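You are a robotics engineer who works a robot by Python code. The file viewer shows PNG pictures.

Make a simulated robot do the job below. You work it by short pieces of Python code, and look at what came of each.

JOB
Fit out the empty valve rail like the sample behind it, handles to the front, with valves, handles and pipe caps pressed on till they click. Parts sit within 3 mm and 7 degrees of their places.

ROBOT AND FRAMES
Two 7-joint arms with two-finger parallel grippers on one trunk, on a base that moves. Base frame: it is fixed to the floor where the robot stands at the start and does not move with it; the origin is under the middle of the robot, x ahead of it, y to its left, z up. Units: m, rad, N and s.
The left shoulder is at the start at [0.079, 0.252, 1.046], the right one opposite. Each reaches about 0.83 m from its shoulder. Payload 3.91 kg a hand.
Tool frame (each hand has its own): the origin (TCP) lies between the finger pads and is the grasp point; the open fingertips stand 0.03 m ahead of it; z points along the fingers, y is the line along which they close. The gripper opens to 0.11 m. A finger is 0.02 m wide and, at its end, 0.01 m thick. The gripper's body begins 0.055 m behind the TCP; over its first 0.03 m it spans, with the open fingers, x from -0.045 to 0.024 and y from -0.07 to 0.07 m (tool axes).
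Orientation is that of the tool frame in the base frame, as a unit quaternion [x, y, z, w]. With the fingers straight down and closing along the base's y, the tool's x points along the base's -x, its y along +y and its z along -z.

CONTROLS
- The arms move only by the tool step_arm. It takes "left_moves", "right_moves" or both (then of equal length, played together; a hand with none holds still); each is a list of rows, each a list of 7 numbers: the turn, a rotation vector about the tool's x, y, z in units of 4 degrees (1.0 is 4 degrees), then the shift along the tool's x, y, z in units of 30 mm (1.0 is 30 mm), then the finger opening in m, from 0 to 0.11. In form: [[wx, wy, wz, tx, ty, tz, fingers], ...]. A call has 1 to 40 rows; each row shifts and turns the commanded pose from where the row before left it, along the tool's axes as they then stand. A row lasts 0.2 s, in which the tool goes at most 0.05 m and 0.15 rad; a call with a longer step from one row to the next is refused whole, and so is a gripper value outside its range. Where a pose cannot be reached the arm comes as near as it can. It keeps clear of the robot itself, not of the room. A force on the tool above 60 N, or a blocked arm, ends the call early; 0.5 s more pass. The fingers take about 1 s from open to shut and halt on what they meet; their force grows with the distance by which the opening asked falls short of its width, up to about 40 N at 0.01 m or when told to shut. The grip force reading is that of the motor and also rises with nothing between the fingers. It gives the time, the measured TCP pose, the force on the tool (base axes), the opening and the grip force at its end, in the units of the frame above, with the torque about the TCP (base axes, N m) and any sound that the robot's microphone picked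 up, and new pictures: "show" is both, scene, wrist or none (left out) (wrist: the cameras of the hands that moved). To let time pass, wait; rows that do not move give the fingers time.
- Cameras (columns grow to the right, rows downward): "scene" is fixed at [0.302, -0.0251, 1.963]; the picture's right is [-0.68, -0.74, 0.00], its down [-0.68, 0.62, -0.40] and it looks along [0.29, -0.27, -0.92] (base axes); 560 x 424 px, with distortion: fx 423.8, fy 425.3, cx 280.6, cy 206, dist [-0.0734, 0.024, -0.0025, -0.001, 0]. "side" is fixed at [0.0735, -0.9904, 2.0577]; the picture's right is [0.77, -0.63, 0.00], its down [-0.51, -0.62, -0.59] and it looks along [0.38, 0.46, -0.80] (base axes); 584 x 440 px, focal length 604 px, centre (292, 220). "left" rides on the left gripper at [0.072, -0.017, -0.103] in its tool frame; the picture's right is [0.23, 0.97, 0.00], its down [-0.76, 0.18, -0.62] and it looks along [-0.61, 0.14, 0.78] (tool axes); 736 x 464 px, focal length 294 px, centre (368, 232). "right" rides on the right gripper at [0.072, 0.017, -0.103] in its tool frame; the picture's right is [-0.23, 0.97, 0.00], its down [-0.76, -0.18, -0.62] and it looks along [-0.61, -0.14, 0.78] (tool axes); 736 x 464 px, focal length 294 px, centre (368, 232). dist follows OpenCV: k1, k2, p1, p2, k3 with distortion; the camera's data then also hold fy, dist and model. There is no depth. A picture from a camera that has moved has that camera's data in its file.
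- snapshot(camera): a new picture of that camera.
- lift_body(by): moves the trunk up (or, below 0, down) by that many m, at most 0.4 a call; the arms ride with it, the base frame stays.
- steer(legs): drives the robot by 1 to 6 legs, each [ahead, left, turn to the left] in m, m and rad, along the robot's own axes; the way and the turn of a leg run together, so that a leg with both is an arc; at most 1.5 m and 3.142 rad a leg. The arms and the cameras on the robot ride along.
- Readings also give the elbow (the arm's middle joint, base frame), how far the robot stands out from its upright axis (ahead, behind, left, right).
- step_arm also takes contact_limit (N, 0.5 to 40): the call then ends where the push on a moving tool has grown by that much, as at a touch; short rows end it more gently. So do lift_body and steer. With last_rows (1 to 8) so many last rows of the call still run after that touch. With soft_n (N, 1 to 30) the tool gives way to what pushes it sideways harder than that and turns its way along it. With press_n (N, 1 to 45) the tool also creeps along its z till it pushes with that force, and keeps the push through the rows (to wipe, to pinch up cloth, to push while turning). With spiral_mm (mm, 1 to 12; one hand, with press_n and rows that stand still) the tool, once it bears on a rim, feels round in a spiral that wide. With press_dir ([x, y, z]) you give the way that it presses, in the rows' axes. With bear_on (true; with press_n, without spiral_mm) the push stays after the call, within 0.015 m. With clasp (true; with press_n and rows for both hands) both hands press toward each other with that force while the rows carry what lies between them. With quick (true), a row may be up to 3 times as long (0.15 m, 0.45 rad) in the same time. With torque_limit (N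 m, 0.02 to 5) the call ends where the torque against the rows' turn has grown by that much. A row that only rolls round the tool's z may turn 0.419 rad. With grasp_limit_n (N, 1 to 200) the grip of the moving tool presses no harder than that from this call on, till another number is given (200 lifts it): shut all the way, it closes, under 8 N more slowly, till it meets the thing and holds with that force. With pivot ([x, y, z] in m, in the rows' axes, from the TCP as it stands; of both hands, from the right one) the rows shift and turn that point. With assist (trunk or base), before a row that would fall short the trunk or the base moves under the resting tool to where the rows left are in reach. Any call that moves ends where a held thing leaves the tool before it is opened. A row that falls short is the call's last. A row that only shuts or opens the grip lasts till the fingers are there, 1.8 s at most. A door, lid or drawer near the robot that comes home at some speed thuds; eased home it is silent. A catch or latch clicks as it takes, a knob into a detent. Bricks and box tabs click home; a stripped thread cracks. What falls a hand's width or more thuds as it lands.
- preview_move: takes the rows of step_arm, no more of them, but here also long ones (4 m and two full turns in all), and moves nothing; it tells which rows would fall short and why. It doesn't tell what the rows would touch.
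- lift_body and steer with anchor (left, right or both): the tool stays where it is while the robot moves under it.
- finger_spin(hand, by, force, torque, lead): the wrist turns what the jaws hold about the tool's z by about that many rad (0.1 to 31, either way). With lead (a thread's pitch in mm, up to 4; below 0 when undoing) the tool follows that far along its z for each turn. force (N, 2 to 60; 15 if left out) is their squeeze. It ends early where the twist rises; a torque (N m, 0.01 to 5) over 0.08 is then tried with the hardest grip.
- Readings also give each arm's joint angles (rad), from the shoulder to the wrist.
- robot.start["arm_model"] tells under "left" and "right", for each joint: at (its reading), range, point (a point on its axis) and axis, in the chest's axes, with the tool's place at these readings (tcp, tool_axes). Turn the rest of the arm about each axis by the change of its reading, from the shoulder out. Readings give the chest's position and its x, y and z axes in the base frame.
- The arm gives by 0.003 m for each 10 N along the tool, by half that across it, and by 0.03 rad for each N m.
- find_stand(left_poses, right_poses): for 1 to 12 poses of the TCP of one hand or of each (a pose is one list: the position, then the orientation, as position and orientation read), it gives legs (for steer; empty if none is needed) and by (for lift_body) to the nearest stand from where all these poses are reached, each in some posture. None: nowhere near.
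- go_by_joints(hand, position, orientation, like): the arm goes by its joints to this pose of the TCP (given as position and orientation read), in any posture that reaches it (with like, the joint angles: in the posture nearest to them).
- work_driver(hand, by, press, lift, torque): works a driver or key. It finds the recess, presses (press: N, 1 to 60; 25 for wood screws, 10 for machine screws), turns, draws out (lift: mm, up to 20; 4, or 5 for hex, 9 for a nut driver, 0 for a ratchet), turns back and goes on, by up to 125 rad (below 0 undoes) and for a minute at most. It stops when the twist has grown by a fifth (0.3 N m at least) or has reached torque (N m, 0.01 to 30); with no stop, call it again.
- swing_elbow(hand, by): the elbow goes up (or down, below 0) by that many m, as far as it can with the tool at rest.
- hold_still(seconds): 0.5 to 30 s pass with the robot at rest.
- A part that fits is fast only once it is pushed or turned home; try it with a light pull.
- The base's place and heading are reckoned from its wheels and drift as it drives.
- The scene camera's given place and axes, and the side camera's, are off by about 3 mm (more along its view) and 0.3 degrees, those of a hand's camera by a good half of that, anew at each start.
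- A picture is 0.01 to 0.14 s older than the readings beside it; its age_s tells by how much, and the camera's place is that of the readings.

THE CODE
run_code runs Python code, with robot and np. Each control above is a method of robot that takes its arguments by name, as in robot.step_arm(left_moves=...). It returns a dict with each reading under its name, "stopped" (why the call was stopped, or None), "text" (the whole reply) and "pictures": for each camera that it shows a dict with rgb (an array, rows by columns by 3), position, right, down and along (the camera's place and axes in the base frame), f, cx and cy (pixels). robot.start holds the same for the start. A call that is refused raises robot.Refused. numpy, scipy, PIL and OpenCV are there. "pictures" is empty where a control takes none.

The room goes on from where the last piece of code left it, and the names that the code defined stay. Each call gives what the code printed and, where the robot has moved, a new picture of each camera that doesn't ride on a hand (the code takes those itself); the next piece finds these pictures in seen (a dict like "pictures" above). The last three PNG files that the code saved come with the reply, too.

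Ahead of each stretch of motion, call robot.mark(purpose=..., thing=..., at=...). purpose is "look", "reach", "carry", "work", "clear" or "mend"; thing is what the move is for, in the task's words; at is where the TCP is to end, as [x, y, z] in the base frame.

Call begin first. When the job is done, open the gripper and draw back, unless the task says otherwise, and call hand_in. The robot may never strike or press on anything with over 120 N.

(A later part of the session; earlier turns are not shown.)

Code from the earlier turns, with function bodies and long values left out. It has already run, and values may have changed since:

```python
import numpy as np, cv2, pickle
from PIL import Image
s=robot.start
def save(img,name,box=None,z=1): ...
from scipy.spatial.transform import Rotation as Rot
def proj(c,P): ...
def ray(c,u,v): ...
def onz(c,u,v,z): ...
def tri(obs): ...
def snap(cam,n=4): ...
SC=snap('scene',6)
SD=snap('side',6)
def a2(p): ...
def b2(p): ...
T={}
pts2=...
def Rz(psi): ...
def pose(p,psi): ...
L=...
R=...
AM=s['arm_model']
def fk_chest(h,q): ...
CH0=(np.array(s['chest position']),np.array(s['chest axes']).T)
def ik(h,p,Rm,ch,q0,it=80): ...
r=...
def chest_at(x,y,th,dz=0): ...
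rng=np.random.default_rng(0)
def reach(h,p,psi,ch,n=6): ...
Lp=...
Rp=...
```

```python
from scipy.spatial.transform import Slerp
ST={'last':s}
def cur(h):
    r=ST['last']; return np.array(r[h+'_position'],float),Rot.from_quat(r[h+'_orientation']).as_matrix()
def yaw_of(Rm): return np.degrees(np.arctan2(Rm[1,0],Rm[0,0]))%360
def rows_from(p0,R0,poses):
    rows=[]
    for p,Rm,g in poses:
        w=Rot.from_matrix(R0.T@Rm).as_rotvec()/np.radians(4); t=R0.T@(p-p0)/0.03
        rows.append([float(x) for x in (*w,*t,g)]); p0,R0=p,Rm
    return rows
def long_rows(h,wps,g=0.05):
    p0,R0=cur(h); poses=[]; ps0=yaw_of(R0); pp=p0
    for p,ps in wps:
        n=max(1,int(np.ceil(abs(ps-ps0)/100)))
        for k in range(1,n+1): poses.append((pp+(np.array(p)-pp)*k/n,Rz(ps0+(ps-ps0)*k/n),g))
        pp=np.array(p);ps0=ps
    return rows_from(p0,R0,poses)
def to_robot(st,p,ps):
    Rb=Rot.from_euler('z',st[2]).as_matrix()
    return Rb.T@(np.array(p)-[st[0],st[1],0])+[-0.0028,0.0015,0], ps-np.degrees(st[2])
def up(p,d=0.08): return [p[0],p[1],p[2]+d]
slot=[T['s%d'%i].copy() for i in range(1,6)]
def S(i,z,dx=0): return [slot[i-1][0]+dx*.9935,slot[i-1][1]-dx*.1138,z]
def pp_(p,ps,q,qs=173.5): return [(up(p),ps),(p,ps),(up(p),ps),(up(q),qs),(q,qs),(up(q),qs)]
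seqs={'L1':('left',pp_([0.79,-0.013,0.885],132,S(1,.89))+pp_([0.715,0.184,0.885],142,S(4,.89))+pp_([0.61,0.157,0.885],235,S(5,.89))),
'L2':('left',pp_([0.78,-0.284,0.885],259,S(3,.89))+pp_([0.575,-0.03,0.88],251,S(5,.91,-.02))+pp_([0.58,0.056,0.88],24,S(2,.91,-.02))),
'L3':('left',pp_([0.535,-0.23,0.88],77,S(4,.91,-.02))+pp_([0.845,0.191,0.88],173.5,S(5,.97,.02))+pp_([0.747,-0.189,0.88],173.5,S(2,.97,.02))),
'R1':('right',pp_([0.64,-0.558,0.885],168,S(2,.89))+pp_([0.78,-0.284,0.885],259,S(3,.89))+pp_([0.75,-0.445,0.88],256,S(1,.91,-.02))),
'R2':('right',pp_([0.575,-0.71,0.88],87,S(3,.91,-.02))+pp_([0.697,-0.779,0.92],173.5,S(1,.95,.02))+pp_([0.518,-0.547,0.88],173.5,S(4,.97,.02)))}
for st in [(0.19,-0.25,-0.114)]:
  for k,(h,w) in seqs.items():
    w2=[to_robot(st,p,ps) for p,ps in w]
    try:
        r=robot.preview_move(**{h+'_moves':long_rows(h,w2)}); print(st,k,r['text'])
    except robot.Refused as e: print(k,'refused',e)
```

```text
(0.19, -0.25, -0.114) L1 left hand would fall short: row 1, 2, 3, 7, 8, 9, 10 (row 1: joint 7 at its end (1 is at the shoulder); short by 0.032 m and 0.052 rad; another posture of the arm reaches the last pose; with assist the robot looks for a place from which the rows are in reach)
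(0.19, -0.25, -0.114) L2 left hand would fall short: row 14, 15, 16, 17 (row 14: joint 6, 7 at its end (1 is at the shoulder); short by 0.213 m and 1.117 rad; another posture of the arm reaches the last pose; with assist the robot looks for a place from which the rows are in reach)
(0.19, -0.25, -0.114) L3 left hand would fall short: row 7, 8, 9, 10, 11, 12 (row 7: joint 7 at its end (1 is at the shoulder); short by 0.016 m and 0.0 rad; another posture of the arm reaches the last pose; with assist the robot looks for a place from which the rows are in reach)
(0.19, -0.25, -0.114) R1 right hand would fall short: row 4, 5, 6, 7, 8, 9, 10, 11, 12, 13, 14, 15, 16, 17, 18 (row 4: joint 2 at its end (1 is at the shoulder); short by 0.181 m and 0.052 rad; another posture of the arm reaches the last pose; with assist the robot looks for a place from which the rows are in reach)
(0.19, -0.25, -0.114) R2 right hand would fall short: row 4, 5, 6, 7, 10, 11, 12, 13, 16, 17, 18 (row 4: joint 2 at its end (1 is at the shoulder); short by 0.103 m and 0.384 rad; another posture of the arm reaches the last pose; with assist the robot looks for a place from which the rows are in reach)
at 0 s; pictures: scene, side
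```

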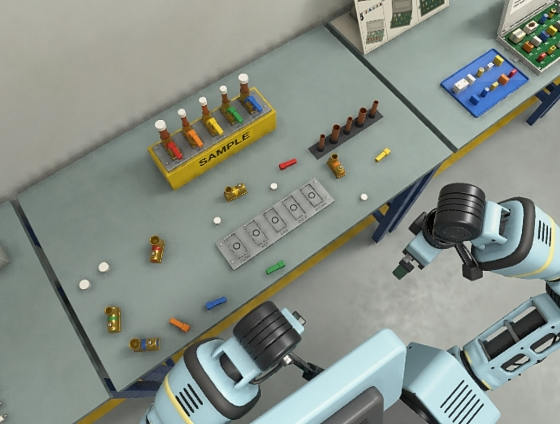

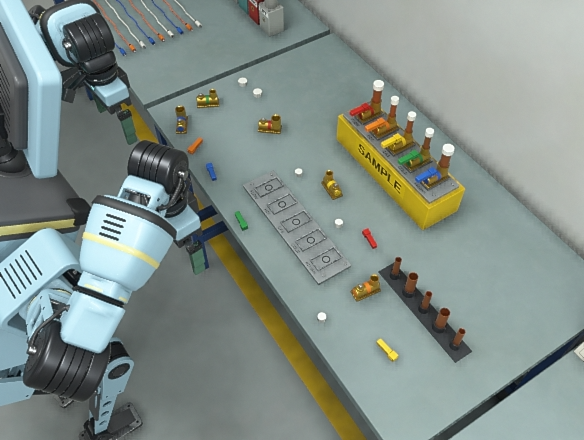

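```python
stn=(0.19,-0.25,-0.114); ch=chest_at(*stn)
def sols(h,p,psi,ch,n=60):
    lo,hi=np.array(AM[h]['range']).T; out=[]
    for k in range(n):
        q,e=ik(h,p,Rz(psi),ch,rng.uniform(lo,hi),60)
        if e<1e-3:
            el=ch[0]+ch[1]@fk_chest(h,q)[2][3]; out.append((q,el,np.minimum(q-lo,hi-q).min()))
    return out
for h,i in [('left',2),('right',4)]:
    o=sols(h,S(i,0.9),173.5,ch,90); o.sort(key=lambda x:(x[0][5]>0,x[1][2]))
    print(h)
    for q,el,m in o: print(q.round(2),el.round(3),round(m,2))
```

```text
left
[ 1.96  0.37 -1.23  1.91  1.49 -1.88  1.49] [0.627 0.048 0.998] 0.13
[ 1.96  0.37 -1.23  1.91  1.49 -1.88  1.49] [0.627 0.048 0.998] 0.12
[ 2.08  0.4  -1.37  1.91  1.57 -1.76  1.5 ] [0.629 0.057 1.033] 0.25
[ 2.1   0.41 -1.39  1.91  1.58 -1.74  1.5 ] [0.629 0.058 1.039] 0.27
[ 2.19  0.42 -1.49  1.91  1.64 -1.65  1.49] [0.628 0.061 1.064] 0.36
[ 2.47  0.4  -1.8   1.91  1.82 -1.38  1.45] [0.615 0.057 1.14 ] 0.5
[ 2.53  0.38 -1.87  1.91  1.86 -1.32  1.44] [0.611 0.053 1.157] 0.44
[ 2.56  0.37 -1.91  1.91  1.88 -1.29  1.42] [0.608 0.05  1.167] 0.41
[ 2.91  0.16 -2.32  1.91  2.27 -0.91  1.19] [ 0.557 -0.006  1.263] 0.05
[ 1.86  0.33 -1.11  1.9  -1.73  2.   -1.66] [0.622 0.036 0.967] 0.01
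[ 1.87  0.33 -1.12  1.91 -1.72  1.99 -1.66] [0.623 0.037 0.97 ] 0.02
[ 1.89  0.34 -1.14  1.9  -1.71  1.96 -1.66] [0.624 0.04  0.976] 0.04
[ 1.92  0.35 -1.18  1.9  -1.69  1.93 -1.65] [0.625 0.043 0.984] 0.07
[ 1.92  0.36 -1.19  1.91 -1.68  1.92 -1.65] [0.625 0.044 0.987] 0.08
[ 1.93  0.36 -1.19  1.9  -1.68  1.92 -1.65] [0.626 0.045 0.988] 0.09
[ 1.98  0.37 -1.25  1.9  -1.64  1.87 -1.65] [0.627 0.049 1.002] 0.14
[ 2.1   0.4  -1.38  1.91 -1.56  1.74 -1.64] [0.629 0.057 1.037] 0.26
[ 2.37  0.41 -1.7   1.9  -1.39  1.47 -1.67] [0.621 0.06  1.115] 0.54
[ 2.65  0.34 -2.01  1.9  -1.18  1.2  -1.75] [0.598 0.041 1.192] 0.32
[ 2.66  0.33 -2.02  1.9  -1.18  1.19 -1.76] [0.598 0.041 1.193] 0.31
right
[ 1.85  0.38 -1.1   1.94  1.42 -2.    1.46] [ 0.54  -0.643  0.967] 0.01
[ 1.86  0.39 -1.11  1.94  1.43 -1.98  1.46] [ 0.54  -0.645  0.971] 0.02
[ 1.87  0.39 -1.12  1.94  1.44 -1.98  1.46] [ 0.54  -0.646  0.972] 0.03
[ 1.89  0.4  -1.14  1.94  1.45 -1.96  1.46] [ 0.54  -0.648  0.978] 0.05
[ 1.91  0.4  -1.17  1.94  1.47 -1.93  1.47] [ 0.54  -0.65   0.984] 0.07
[ 2.42  0.46 -1.75  1.94  1.78 -1.43  1.44] [ 0.53  -0.664  1.127] 0.54
[ 2.7   0.37 -2.07  1.94  1.98 -1.16  1.35] [ 0.512 -0.637  1.202] 0.27
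[ 2.85  0.27 -2.25  1.94  2.15 -0.99  1.25] [ 0.497 -0.606  1.244] 0.12
[ 2.93  0.2  -2.35  1.94  2.26 -0.91  1.17] [ 0.487 -0.585  1.265] 0.04
[ 2.94  0.19 -2.37  1.94  2.28 -0.89  1.15] [ 0.485 -0.58   1.268] 0.03
[ 2.95  0.18 -2.37  1.94  2.3  -0.88  1.14] [ 0.484 -0.578  1.27 ] 0.02
[ 1.85  0.38 -1.09  1.94 -1.72  2.   -1.68] [ 0.54  -0.642  0.966] 0.01
[ 1.88  0.39 -1.14  1.94 -1.69  1.96 -1.68] [ 0.54  -0.647  0.976] 0.05
[ 1.91  0.4  -1.16  1.94 -1.68  1.94 -1.68] [ 0.54  -0.65   0.983] 0.07
[ 2.01  0.44 -1.28  1.94 -1.61  1.83 -1.67] [ 0.541 -0.66   1.012] 0.18
[ 2.27  0.47 -1.57  1.94 -1.46  1.58 -1.68] [ 0.536 -0.669  1.084] 0.43
[ 2.27  0.47 -1.58  1.94 -1.45  1.58 -1.68] [ 0.536 -0.669  1.085] 0.43
[ 2.49  0.44 -1.83  1.94 -1.32  1.37 -1.72] [ 0.526 -0.66   1.145] 0.48
[ 2.52  0.44 -1.86  1.94 -1.3   1.34 -1.72] [ 0.525 -0.658  1.153] 0.45
[ 2.57  0.42 -1.93  1.94 -1.26  1.28 -1.74] [ 0.521 -0.653  1.168] 0.39
[ 2.61  0.41 -1.96  1.94 -1.23  1.25 -1.75] [ 0.519 -0.649  1.177] 0.36
[ 2.94  0.19 -2.37  1.94 -0.86  0.89 -1.99] [ 0.485 -0.58   1.268] 0.02
[ 2.95  0.18 -2.38  1.94 -0.84  0.88 -2.  ] [ 0.484 -0.578  1.27 ] 0.02
at 0 s; pictures: none, as the robot has not moved
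```

```python
def ikA(h,p,psi,ch,q0=None):
    lo,hi=np.array(AM[h]['range']).T
    best=None
    for q0 in ([2.3,0.45,-1.6,1.9,1.7,-1.5,1.4],[2.3,0.8,-1.6,1.5,1.7,-1.5,0],[2.3,0.8,-1.6,1.5,1.7,-1.5,-1.5],[2.3,0.3,-1.6,1.5,1.7,-1.5,2.6]):
        q,e=ik(h,p,Rz(psi),ch,q0,80)
        if e>1e-3 or q[5]>0: continue
        for it in range(25):   # elbow level a little above the wrist line
            pp,RR,P,A=fk_chest(h,q); J=np.r_[np.cross(A,pp-P).T,A.T]; n=np.linalg.svd(J)[2][-1]
            dz=(ch[1]@sum(n[i]*np.cross(A[i],P[3]-P[i]) for i in range(3)))[2]
            ez=(ch[0]+ch[1]@P[3])[2]; want=0.5*(1.047+p[2]+0.19)+0.02
            if abs(ez-want)<0.005: break
            q2,e2=ik(h,p,Rz(psi),ch,np.clip(q+n*np.clip((want-ez)/dz,-.15,.15),lo,hi),30)
            if e2>1e-3: break
            q=q2
        m=np.minimum(q-lo,hi-q).min()
        if best is None or m>best[1]: best=(q,m)
    return best
LL={'redv':([0.79,-0.013,0.885],132),'grnv':([0.715,0.184,0.885],142),'bluv':([0.61,0.157,0.885],235),'yelv':([0.78,-0.284,0.885],259),'s1':(S(1,.89),173.5),'s5':(S(5,.89),173.5),'s5up':(S(5,1.03,.02),173.5),'hblu':([0.575,-0.03,0.88],251),'horg':([0.58,0.056,0.88],24),'hgrn':([0.535,-0.23,0.88],77),'capB1':([0.845,0.191,0.88],173.5),'cap1':([0.747,-0.189,0.88],173.5)}
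RR_={'orgv':([0.64,-0.558,0.885],168),'yelv':([0.78,-0.284,0.885],259),'hred':([0.75,-0.445,0.88],256),'hyel':([0.575,-0.71,0.88],87),'s1':(S(1,.91,-.02),173.5),'s1up':(S(1,1.03,.02),173.5),'s5':(S(5,.95,.02),173.5),'p5':([0.697,-0.779,0.92],173.5),'cap3':([0.518,-0.547,0.88],173.5),'cap2':([0.719,-0.379,0.88],173.5)}
for stn in [(0.19,-0.25,-0.114),(0.175,-0.25,-0.114)]:
  ch=chest_at(*stn); print(stn)
  for h,D in [('left',LL),('right',RR_)]:
    for k,(p,ps) in D.items():
        b=ikA(h,p,ps,ch); print(' ',h,k,None if b is None else (b[0].round(2),round(b[1],2)))
```

```text
(0.19, -0.25, -0.114)
  left redv (array([ 2.31,  0.86, -1.72,  1.6 ,  1.67, -1.54,  0.  ]), np.float64(0.47))
  left grnv (array([ 2.6 ,  1.36, -2.01,  1.75,  1.66, -1.55, -0.19]), np.float64(0.37))
  left bluv (array([ 1.17,  1.69, -0.56,  2.17,  1.67, -1.54,  1.61]), np.float64(0.34))
  left yelv (array([ 2.26,  0.19, -1.66,  1.26,  1.69, -1.54,  2.55]), np.float64(0.45))
  left s1 (array([ 2.3 ,  0.61, -1.64,  2.01,  1.69, -1.53,  1.4 ]), np.float64(0.47))
  left s5 (array([ 2.26, -0.17, -1.6 ,  1.34,  1.69, -1.55,  1.51]), np.float64(0.23))
  left s5up (array([ 2.48, -0.23, -1.45,  1.09,  1.84, -1.76,  1.36]), np.float64(0.17))
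  left hblu (array([ 2.36,  1.17, -1.71,  2.45,  1.66, -1.54,  2.62]), np.float64(0.07))
  left horg (array([ 2.83,  1.44, -2.2 ,  2.41,  1.66, -1.54, -1.67]), np.float64(0.11))
  left hgrn (array([ 2.25,  0.43, -1.58,  2.28,  1.66, -1.53,  0.17]), np.float64(0.23))
  left capB1 (array([ 2.33,  0.97, -1.82,  1.08,  1.71, -1.53,  0.09]), np.float64(0.48))
  left cap1 (array([ 2.26,  0.51, -1.65,  1.64,  1.66, -1.53,  1.12]), np.float64(0.47))
  right orgv (array([ 2.34,  0.94, -1.72,  1.99,  1.67, -1.53,  1.13]), np.float64(0.48))
  right yelv (array([ 2.26, -0.01, -1.66,  1.06,  1.71, -1.54, -0.43]), np.float64(0.4))
  right hred (array([ 2.27,  0.47, -1.68,  1.49,  1.68, -1.52, -0.42]), np.float64(0.49))
  right hyel (array([ 2.61,  1.37, -2.01,  2.04,  1.65, -1.54,  2.15]), np.float64(0.36))
  right s1 (array([ 2.31, -0.11, -1.58,  1.48,  1.73, -1.56,  1.58]), np.float64(0.3))
  right s1up (array([ 2.48, -0.16, -1.45,  1.17,  1.85, -1.75,  1.38]), np.float64(0.24))
  right s5 (array([ 2.38,  0.64, -1.57,  1.92,  1.8 , -1.63,  1.29]), np.float64(0.37))
  right p5 (array([ 2.47,  1.07, -1.86,  1.39,  1.72, -1.59,  0.3 ]), np.float64(0.41))
  right cap3 (array([ 2.34,  1.15, -1.69,  2.44,  1.66, -1.55,  1.28]), np.float64(0.07))
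  right cap2 (array([ 2.26,  0.37, -1.65,  1.58,  1.67, -1.53,  1.21]), np.float64(0.48))
(0.175, -0.25, -0.114)
  left redv (array([ 2.3 ,  0.83, -1.72,  1.53,  1.68, -1.54, -0.04]), np.float64(0.47))
  left grnv (array([ 2.52,  1.33, -1.93,  1.69,  1.66, -1.56, -0.21]), np.float64(0.45))
  left bluv (array([ 0.81,  1.67, -0.21,  2.12,  1.67, -1.55,  1.6 ]), np.float64(0.39))
  left yelv (array([ 2.28,  0.17, -1.7 ,  1.18,  1.73, -1.52,  2.49]), np.float64(0.49))
  left s1 (array([ 2.29,  0.6 , -1.64,  1.96,  1.68, -1.54,  1.35]), np.float64(0.47))
  left s5 (array([ 2.25, -0.18, -1.59,  1.28,  1.67, -1.56,  1.46]), np.float64(0.23))
  left s5up (array([ 2.48, -0.24, -1.46,  1.02,  1.83, -1.76,  1.31]), np.float64(0.16))
  left hblu (array([ 2.35,  1.15, -1.71,  2.4 ,  1.66, -1.54,  2.59]), np.float64(0.12))
  left horg (array([ 2.72,  1.41, -2.1 ,  2.35,  1.66, -1.54, -1.69]), np.float64(0.16))
  left hgrn (array([ 2.25,  0.44, -1.59,  2.24,  1.66, -1.53,  0.11]), np.float64(0.27))
  left capB1 (array([ 2.32,  0.91, -1.83,  0.97,  1.73, -1.53,  0.04]), np.float64(0.48))
  left cap1 (array([ 2.28,  0.49, -1.68,  1.57,  1.68, -1.52,  1.08]), np.float64(0.49))
  right orgv (array([ 2.33,  0.91, -1.72,  1.93,  1.68, -1.53,  1.1 ]), np.float64(0.48))
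  right yelv (array([ 2.25, -0.05, -1.67,  0.95,  1.71, -1.55, -0.5 ]), np.float64(0.35))
  right hred (array([ 2.27,  0.43, -1.68,  1.42,  1.69, -1.52, -0.47]), np.float64(0.48))
  right hyel (array([ 2.5 ,  1.34, -1.9 ,  1.99,  1.65, -1.55,  2.14]), np.float64(0.46))
  right s1 (array([ 2.29, -0.12, -1.57,  1.42,  1.71, -1.58,  1.53]), np.float64(0.28))
  right s1up (array([ 2.48, -0.18, -1.46,  1.1 ,  1.84, -1.76,  1.32]), np.float64(0.22))
  right s5 (array([ 2.38,  0.62, -1.58,  1.86,  1.79, -1.64,  1.25]), np.float64(0.37))
  right p5 (array([ 2.45,  1.02, -1.85,  1.32,  1.73, -1.59,  0.27]), np.float64(0.41))
  right cap3 (array([ 2.35,  1.12, -1.71,  2.39,  1.66, -1.53,  1.26]), np.float64(0.12))
  right cap2 (array([ 2.25,  0.34, -1.65,  1.51,  1.67, -1.53,  1.16]), np.float64(0.48))
at 0 s; pictures: none, as the robot has not moved
```

```python
robot.mark(purpose='reach',thing='valve rail and its parts (stand in front of the bench)',at=[0.53,-0.35,1.19])
r=robot.steer(legs=[[0.192,-0.241,-0.114]]); ST['last']=r; print(r['text'])
```

```text
t: 2.8
left_position: [0.5369, -0.341, 1.1934]
left_orientation: [0.053, 0.999, 0.0, 0.0]
left_contact_force: [0.1, 0.6, -0.2]
left_moment: [-0.01, -0.02, -0.01]
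left_finger_gap: 0.1101
left_grip_force: 0.0
left_joint angles: [2.73, -0.023, -1.168, 1.356, -1.026, 2.011, -1.515]
left_elbow: [0.5543, -0.0718, 1.2401]
right_position: [0.4367, -0.6715, 1.1859]
right_orientation: [0.054, 0.999, 0.0, 0.0]
right_contact_force: [0.8, 0.5, 0.1]
right_moment: [0.0, -0.02, 0.0]
right_finger_gap: 0.11
right_grip_force: 0.1
right_joint angles: [0.894, 2.196, 0.361, 1.908, 2.429, -1.925, 0.517]
right_elbow: [0.1702, -0.7637, 1.2468]
trunk travel left (down, up): [-0.308, 0.206]
robot x, y, heading: [0.1872, -0.2478, -0.109]
stands out: [0.433, 0.315, 0.315, 0.596]
chest position: [0.2459, -0.2554, 1.0582]
chest axes: [[0.8324, -0.0891, -0.547], [0.1061, 0.9944, -0.0004], [0.5439, -0.0577, 0.8372]]
at 3 s; pictures: scene, side
```

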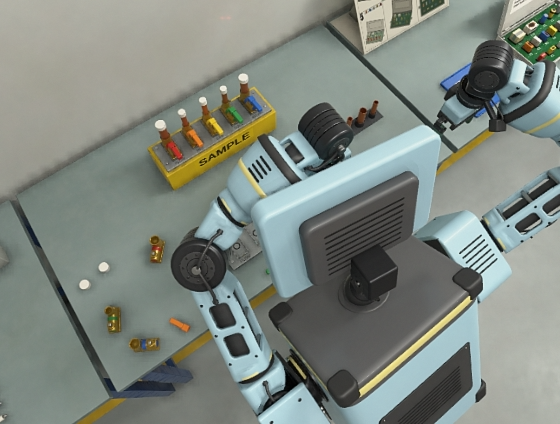

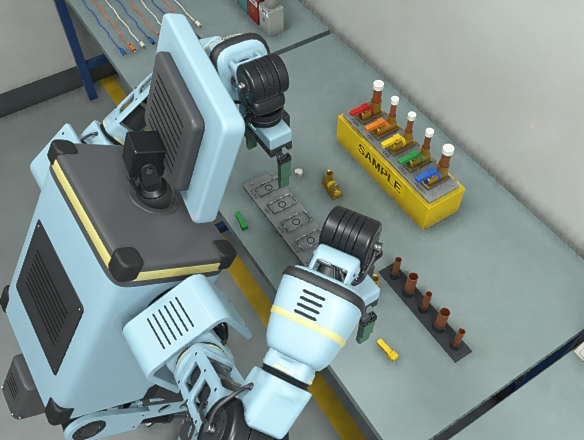

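```python
PICS={}
def shot(h,name,n=3):
    c=snap(h,n); c['tcp'],c['R']=cur(h); c['hand']=h; c['gap']=ST['last'][h+'_finger_gap']; PICS[name]=c; return c
c=shot('left','L0'); save(c['rgb'],'a.png',None,2)
c=shot('right','R0'); save(c['rgb'],'b.png',None,2)
r=robot.snapshot(camera='left'); print(r.keys()); print(r['text']); print({k:v for k,v in r['pictures']['left'].items() if k!='rgb'})
print(ST['last']['left_position'],ST['last']['left_orientation'])
```

```text
dict_keys(['stopped', 'text', 'taken', 'pictures'])
taken
{'position': array([ 0.4615, -0.3503,  1.2967]), 'right': array([-0.1227,  0.9924, -0.0007]), 'down': array([0.7758, 0.0963, 0.6235]), 'along': array([ 0.6189,  0.076 , -0.7818]), 'f': 293.5, 'cx': 368.0, 'cy': 232.0, 'age_s': 0.044}
[0.5369, -0.341, 1.1934] [0.053, 0.999, 0.0, 0.0]
at 3 s; pictures: a.png, b.png
```

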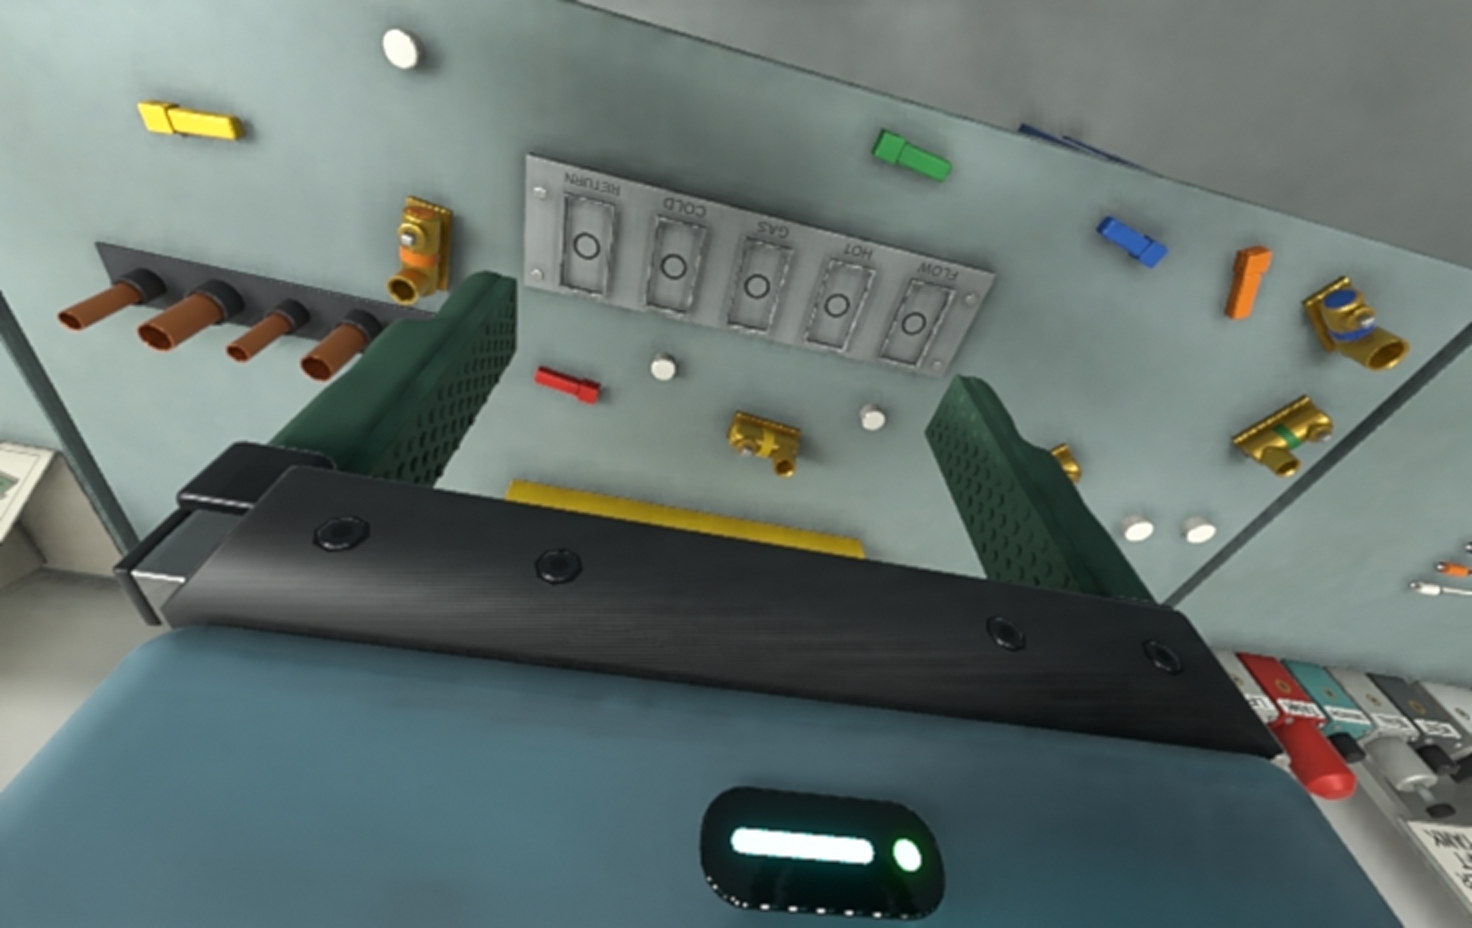

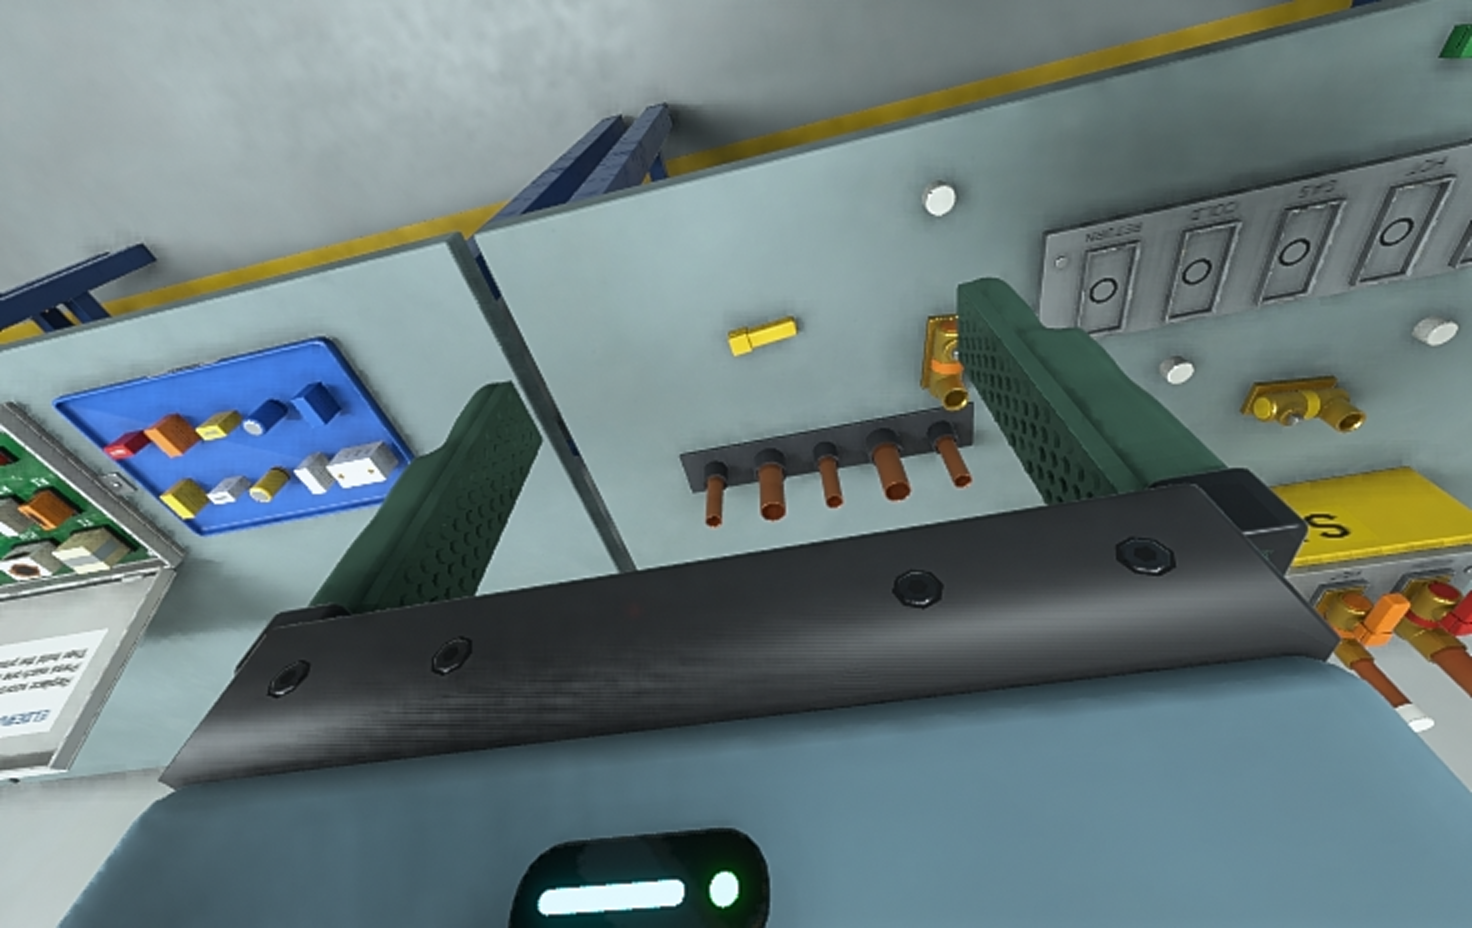

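```python
def h2(p,z=2,o=(0,0)): return (o[0]+(p[0]+.5)/z-.5,o[1]+(p[1]+.5)/z-.5)
cl,cr=PICS['L0'],PICS['R0']
ol={'s5':(587,245),'s4':(674,266),'s3':(757,286),'s2':(836,304),'s1':(914,322),'cap3':(399,48),'cap2':(663,368),'cap1':(873,419),'p5':(70,322),'p4':(154,338),'p3':(238,353),'p2':(316,369),'osock':(403,290),'ysock':(784,468),'capB2':(1139,531),'capB1':(1201,533),'bsock':(1387,354),'gsock':(1286,467)}
orr={'s5':(1103,290),'s4':(1197,271),'s3':(1294,251),'s2':(1396,231),'cap3':(939,200),'cap2':(1180,371),'cap1':(1442,332),'p5':(714,521),'p4':(773,512),'p3':(834,502),'p2':(898,492),'p1':(962,482),'osock':(954,399),'ysock':(1350,422)}
for k in ol:
    a=onz(cl,*h2(ol[k]),T[k][2]); line=f"{k} L {(a-T[k])[:2]*1000}"
    if k in orr:
        b=onz(cr,*h2(orr[k]),T[k][2]); P,e=tri([(cl,*h2(ol[k])),(cr,*h2(orr[k]))]); line+=f" R {(b-T[k])[:2]*1000} tri {P} d {(P-T[k])*1000} {e}"
    print(line)
for h,c in [('left',cl),('right',cr),('left',s['pictures']['left']),('right',s['pictures']['right'])]:
    if 'tcp' in c: p,Rm=c['tcp'],c['R']
    else: p,Rm=np.array(s[h+'_position']),Rot.from_quat(s[h+'_orientation']).as_matrix()
    print(h,Rm.T@(c['position']-p),Rm.T@c['right'],Rm.T@c['down'],Rm.T@c['along'])
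```

```text
s5 L [-6.1747 -2.3046] R [-1.0456  0.8513] tri [ 0.618  -0.4424  0.8608] d [-6.4951 -1.7401  5.9189] [array([-0.4,  1.2]), array([ 0.2, -1.2])]
s4 L [-5.8403 -2.5663] R [-1.1034  1.8699] tri [ 0.6249 -0.378   0.8617] d [-7.1078 -2.5747  7.2817] [array([-0.3,  0.9]), array([ 0.2, -1. ])]
s3 L [-5.0016 -2.3695] R [-1.3586  1.7858] tri [ 0.632  -0.3142  0.8619] d [-6.5038 -3.1886  6.4695] [array([-0.3,  0.6]), array([ 0.2, -0.7])]
s2 L [-5.5971 -3.0937] R [-0.8801  3.2194] tri [ 0.6379 -0.2517  0.8644] d [-8.2488 -5.54    9.4743] [array([-0.3,  0.7]), array([ 0.3, -0.8])]
s1 L [-6.1111 -1.0649]
cap3 L [-6.2982 -5.2183] R [-1.8619 -3.0275] tri [ 0.5125 -0.5512  0.8615] d [-5.2628 -3.6796  4.9184] [array([-0.3,  1.5]), array([ 0.1, -1.3])]
cap2 L [-5.8545 -3.1563] R [-1.1939  1.5221] tri [ 0.7105 -0.382   0.8646] d [-8.6496 -3.0304  7.2752] [array([-0.3,  0.7]), array([ 0.1, -0.7])]
cap1 L [-5.9643 -3.1628] R [-1.0539  2.8632] tri [ 0.7368 -0.1958  0.8677] d [-10.0022  -6.3715   8.4454] [array([-0.3,  0.6]), array([ 0.1, -0.7])]
p5 L [-3.2352 -9.842 ] R [ 3.2034 -5.4582] tri [ 0.6905 -0.7802  0.925 ] d [-6.8392 -1.3782  8.8302] [array([-0.6,  1.1]), array([ 0. , -0.9])]
p4 L [-4.1948 -9.1659] R [ 2.7037 -5.5195] tri [ 0.6962 -0.7291  0.9254] d [-7.0337 -2.9306  7.9142] [array([-0.6,  1.3]), array([ 0. , -1.1])]
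p3 L [-3.9619 -7.183 ] R [ 3.9001 -4.3467] tri [ 0.7028 -0.6778  0.9237] d [-5.8473 -2.9744  7.1114] [array([-0.7,  1.5]), array([ 0. , -1.4])]
p2 L [-4.4306 -5.3507] R [ 2.5677 -2.1886] tri [ 0.7081 -0.6255  0.9253] d [-6.3506 -2.0953  6.5026] [array([-0.6,  1.3]), array([-0. , -1.2])]
osock L [-5.4568 -4.8598] R [ 0.1392 -3.6993] tri [ 0.6539 -0.566   0.8951] d [-5.0244 -4.077   3.6672] [array([-0.5,  1.4]), array([ 0. , -1.3])]
ysock L [-4.6142 -2.0654] R [1.2166 2.3432] tri [ 0.7762 -0.2706  0.9001] d [-6.9581 -3.4591  5.5508] [array([-0.4,  0.9]), array([ 0., -1.])]
capB2 L [-4.3585 -1.0414]
capB1 L [-4.895  -2.5393]
bsock L [-6.7584 -3.3437]
gsock L [-5.2683 -4.158 ]
left [ 0.074  -0.0172 -0.1033] [0.227  0.9738 0.0007] [-0.7613  0.1778 -0.6235] [-0.6074  0.1411  0.7818]
right [ 0.0735  0.0172 -0.1036] [-0.2243  0.9745  0.0012] [-0.7618 -0.1745 -0.6237] [-0.6077 -0.1408  0.7816]
left [ 0.0719 -0.0173 -0.1037] [0.226  0.9741 0.0015] [-0.7619  0.1777 -0.6229] [-0.607   0.1396  0.7823]
right [ 0.0716  0.0179 -0.106 ] [-0.2258  0.9742  0.0009] [-0.7623 -0.1761 -0.6227] [-0.6065 -0.1413  0.7825]
at 3 s; pictures: none, as the robot has not moved
```

```python
def chest(): r=ST['last']; return (np.array(r['chest position']),np.array(r['chest axes']).T)
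ch=chest()
OFF=np.array([-0.004,-0.002,0.002])
pv=(T['redsock']+T['redstem'])/2+OFF; pv[2]=0.975
q1,m=ikA('left',pv,132,ch); print(pv,q1,m)
def show_joint_path(h,q1):
    q0=np.array(ST['last'][h+'_joint angles'])
    for t in np.linspace(0,1,9):
        p,Rm,P,A=fk_chest(h,q0+(q1-q0)*t); print(round(t,2),ch[0]+ch[1]@p,(ch[1]@Rm)[:,2].round(2),'elbow',(ch[0]+ch[1]@P[3]).round(2))
show_joint_path('left',q1)
```

```text
[ 0.7863 -0.0149  0.975 ] [ 2.4827  0.7942 -1.7226  1.493   1.7952 -1.6765 -0.0386] 0.33060236062066584
0.0 [ 0.5371 -0.3422  1.1941] [-0.  0. -1.] elbow [ 0.56 -0.07  1.24]
0.12 [ 0.509  -0.3862  1.212 ] [-0.39 -0.39 -0.84] elbow [ 0.57 -0.04  1.23]
0.25 [ 0.5201 -0.4169  1.2771] [-0.56 -0.73 -0.4 ] elbow [ 0.58 -0.01  1.22]
0.38 [ 0.5987 -0.4185  1.3468] [-0.35 -0.93  0.08] elbow [0.58 0.03 1.21]
0.5 [ 0.7291 -0.3785  1.3671] [ 0.14 -0.93  0.33] elbow [0.58 0.06 1.19]
0.62 [ 0.8564 -0.2979  1.3077] [ 0.65 -0.74  0.17] elbow [0.58 0.09 1.18]
0.75 [ 0.9186 -0.1948  1.1848] [ 0.85 -0.44 -0.3 ] elbow [0.58 0.12 1.16]
0.88 [ 0.8873 -0.0951  1.0539] [ 0.59 -0.16 -0.79] elbow [0.57 0.15 1.14]
1.0 [ 0.7863 -0.0149  0.975 ] [-0. -0. -1.] elbow [0.55 0.18 1.13]
at 3 s; pictures: none, as the robot has not moved
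```

```python
def brief(r,hs=('left','right')):
    if r['stopped']: print('STOPPED:',r['stopped'])
    known=('t:','left_','right_','trunk travel','robot x','stands out','chest ')
    ex=[l for l in r['text'].split('\n') if not l.startswith(known)]
    if ex: print('  |',' / '.join(ex))
    for h in hs:
        print(' ',h,'t',r['t'],r[h+'_position'],'yaw %.2f'%yaw_of(Rot.from_quat(r[h+'_orientation']).as_matrix()),'F',r[h+'_contact_force'],'M',r[h+'_moment'],'gap',r[h+'_finger_gap'],r[h+'_grip_force'],'q',r[h+'_joint angles'])
robot.mark(purpose='reach',thing='red valve',at=[float(x) for x in pv])
P=pose(pv,132)
try:
    r=robot.go_by_joints(hand='left',position=P[:3],orientation=P[3:],like=[float(x) for x in q1]); ST['last']=r; print(r['text'])
    c=shot('left','L1'); save(c['rgb'],'a.png',None,2); print(c['position'],c['R'].T@(c['position']-c['tcp']))
except robot.Refused as e: print('refused',e)
```

```text
t: 8.9
left_position: [0.786, -0.0155, 0.9751]
left_orientation: [0.406, 0.914, 0.001, 0.001]
left_contact_force: [0.1, 0.4, 0.4]
left_moment: [-0.02, -0.01, 0.01]
left_finger_gap: 0.1101
left_grip_force: 0.0
left_joint angles: [2.461, 0.796, -1.681, 1.489, 1.778, -1.702, -0.035]
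left_elbow: [0.5553, 0.1835, 1.1214]
right_position: [0.4362, -0.673, 1.1869]
right_orientation: [0.054, 0.999, 0.0, 0.0]
right_contact_force: [0.6, 0.0, 1.1]
right_moment: [0.02, 0.01, 0.0]
right_finger_gap: 0.11
right_grip_force: 0.0
right_joint angles: [0.895, 2.197, 0.365, 1.902, 2.433, -1.929, 0.515]
right_elbow: [0.1708, -0.7668, 1.2479]
trunk travel left (down, up): [-0.308, 0.206]
robot x, y, heading: [0.1874, -0.2482, -0.109]
stands out: [0.63, 0.315, 0.54, 0.596]
chest position: [0.2447, -0.2557, 1.0548]
chest axes: [[0.8313, -0.0887, -0.5487], [0.1062, 0.9943, 0.0], [0.5456, -0.0583, 0.836]]
[0.7251 0.0277 1.078 ] [ 0.0728 -0.016  -0.103 ]
at 9 s; pictures: scene, side, a.png
```

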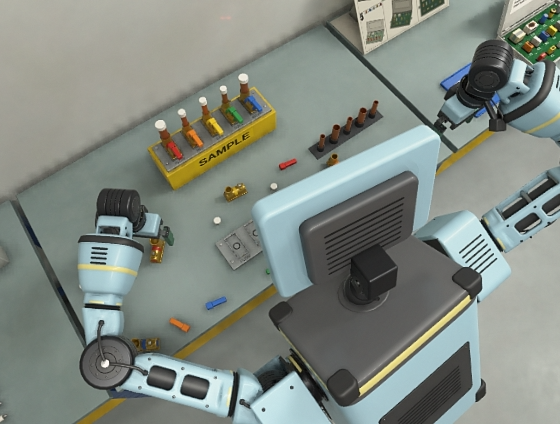

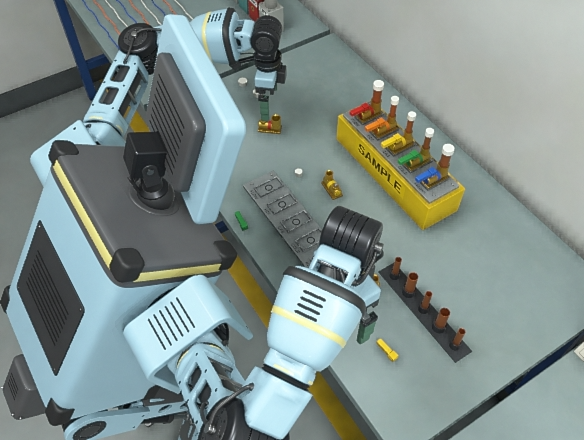

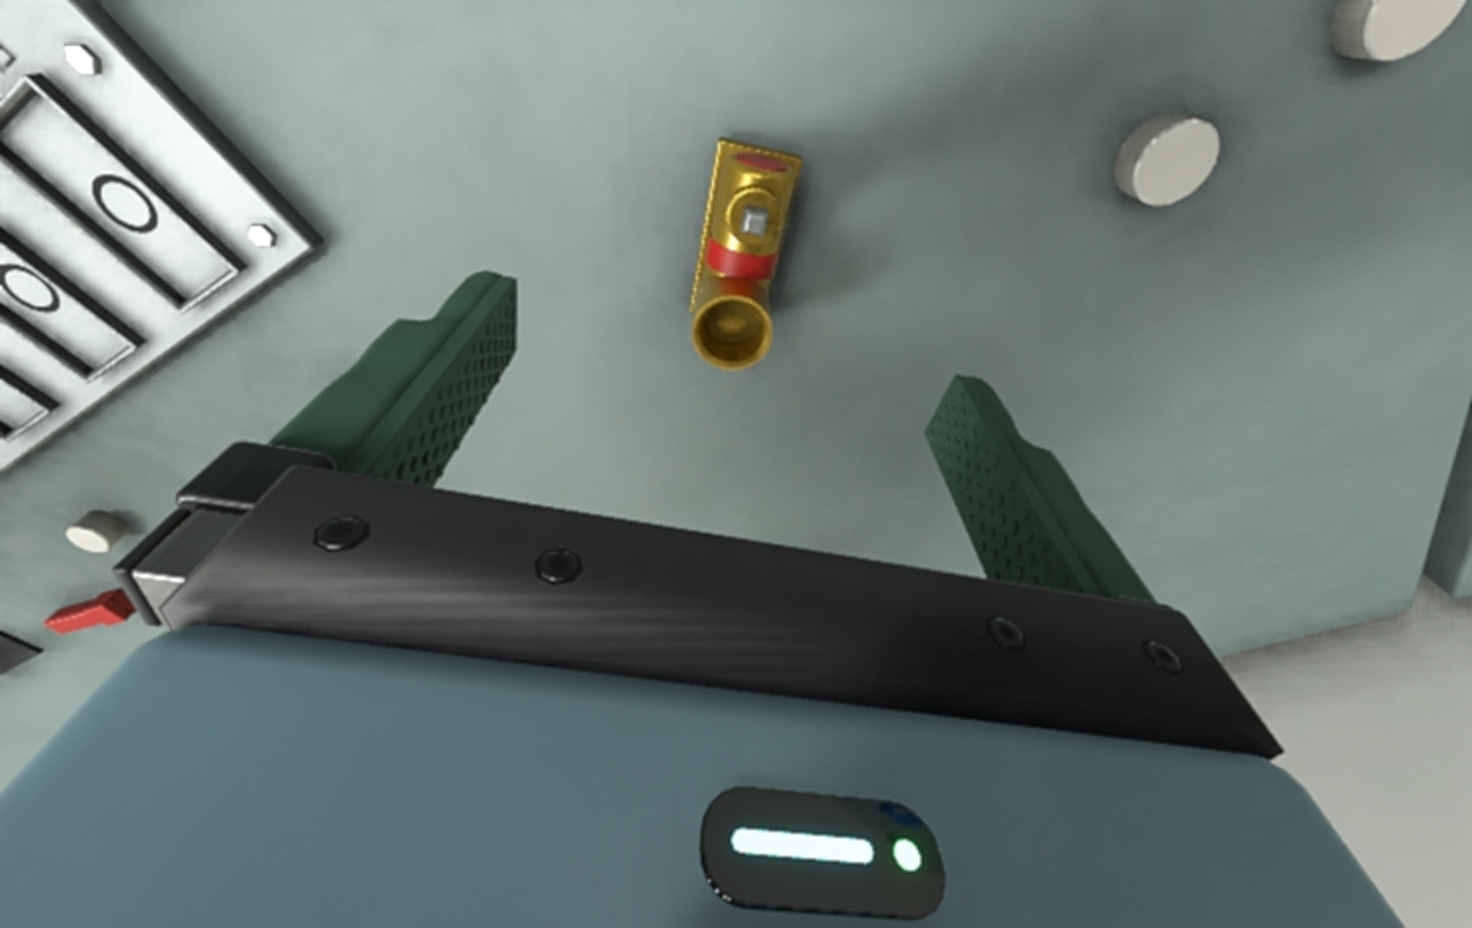

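```python
def zoom(c,name,box,z,marks=None,lines=None,grid=10):
    img=cv2.resize(np.ascontiguousarray(c['rgb'][box[1]:box[3],box[0]:box[2]]),None,fx=z,fy=z,interpolation=cv2.INTER_CUBIC)
    f=lambda uv:(np.array(uv,float)-box[:2]+.5)*z-.5
    if grid:
        for u in range(-(-box[0]//grid)*grid,box[2],grid):
            x=int(f((u,0))[0]); cv2.line(img,(x,0),(x,8),(255,255,255),1); cv2.putText(img,str(u),(x-12,20),0,0.4,(255,255,255),1,cv2.LINE_AA)
        for v in range(-(-box[1]//grid)*grid,box[3],grid):
            y=int(f((0,v))[1]); cv2.line(img,(0,y),(8,y),(255,255,255),1); cv2.putText(img,str(v),(10,y+4),0,0.4,(255,255,255),1,cv2.LINE_AA)
    for L_ in (lines or []):
        cv2.polylines(img,[np.round(f(proj(c,L_))*16).astype(np.int32)],False,(0,255,255),1,cv2.LINE_AA,4)
    for P in (marks or []):
        x,y=f(proj(c,P)[0]); cv2.drawMarker(img,(int(round(x)),int(round(y))),(255,0,255),cv2.MARKER_CROSS,12,1)
    Image.fromarray(img).save(name); return img
c=PICS['L1']=shot('left','L1',8)
zoom(c,'a.png',(320,55,430,195),8)
zoom(c,'b.png',(0,0,180,230),5)
MOUNT={'left':np.array([0.072,-0.017,-0.103]),'right':np.array([0.072,0.017,-0.103])}
MR={'left':np.array([[0.226,0.9741,0.0],[-0.7620,0.1768,-0.6229],[-0.6068,0.1408,0.7823]]).T,'right':np.array([[-0.226,0.9741,0.0],[-0.7620,-0.1768,-0.6229],[-0.6068,-0.1408,0.7823]]).T}
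def camtool(c):
    h=c['hand']; Rc=np.array([c['right'],c['down'],c['along']]).T; Rm=Rot.from_matrix(Rc@MR[h].T).as_matrix(); return c['position']-Rm@MOUNT[h],Rm
def toolcam(h,c): return dict(position=MOUNT[h],right=MR[h][:,0],down=MR[h][:,1],along=MR[h][:,2],f=293.5,cx=368.,cy=232.,rgb=c['rgb'])
tc=toolcam('left',c)
def fing(g): return [[[-.01,sg*g/2,-.02],[-.01,sg*g/2,.03],[.01,sg*g/2,.03],[.01,sg*g/2,-.02]] for sg in (1,-1)]
zoom(tc,'c.png',(170,120,560,300),3.5,lines=fing(0.1101))
print(camtool(c))
```

```text
(array([ 0.7859, -0.0143,  0.975 ]), array([[-0.6694,  0.7429, -0.0001],
       [ 0.7429,  0.6694,  0.0009],
       [ 0.0007,  0.0005, -1.    ]]))
at 9 s; pictures: a.png, b.png, c.png
```

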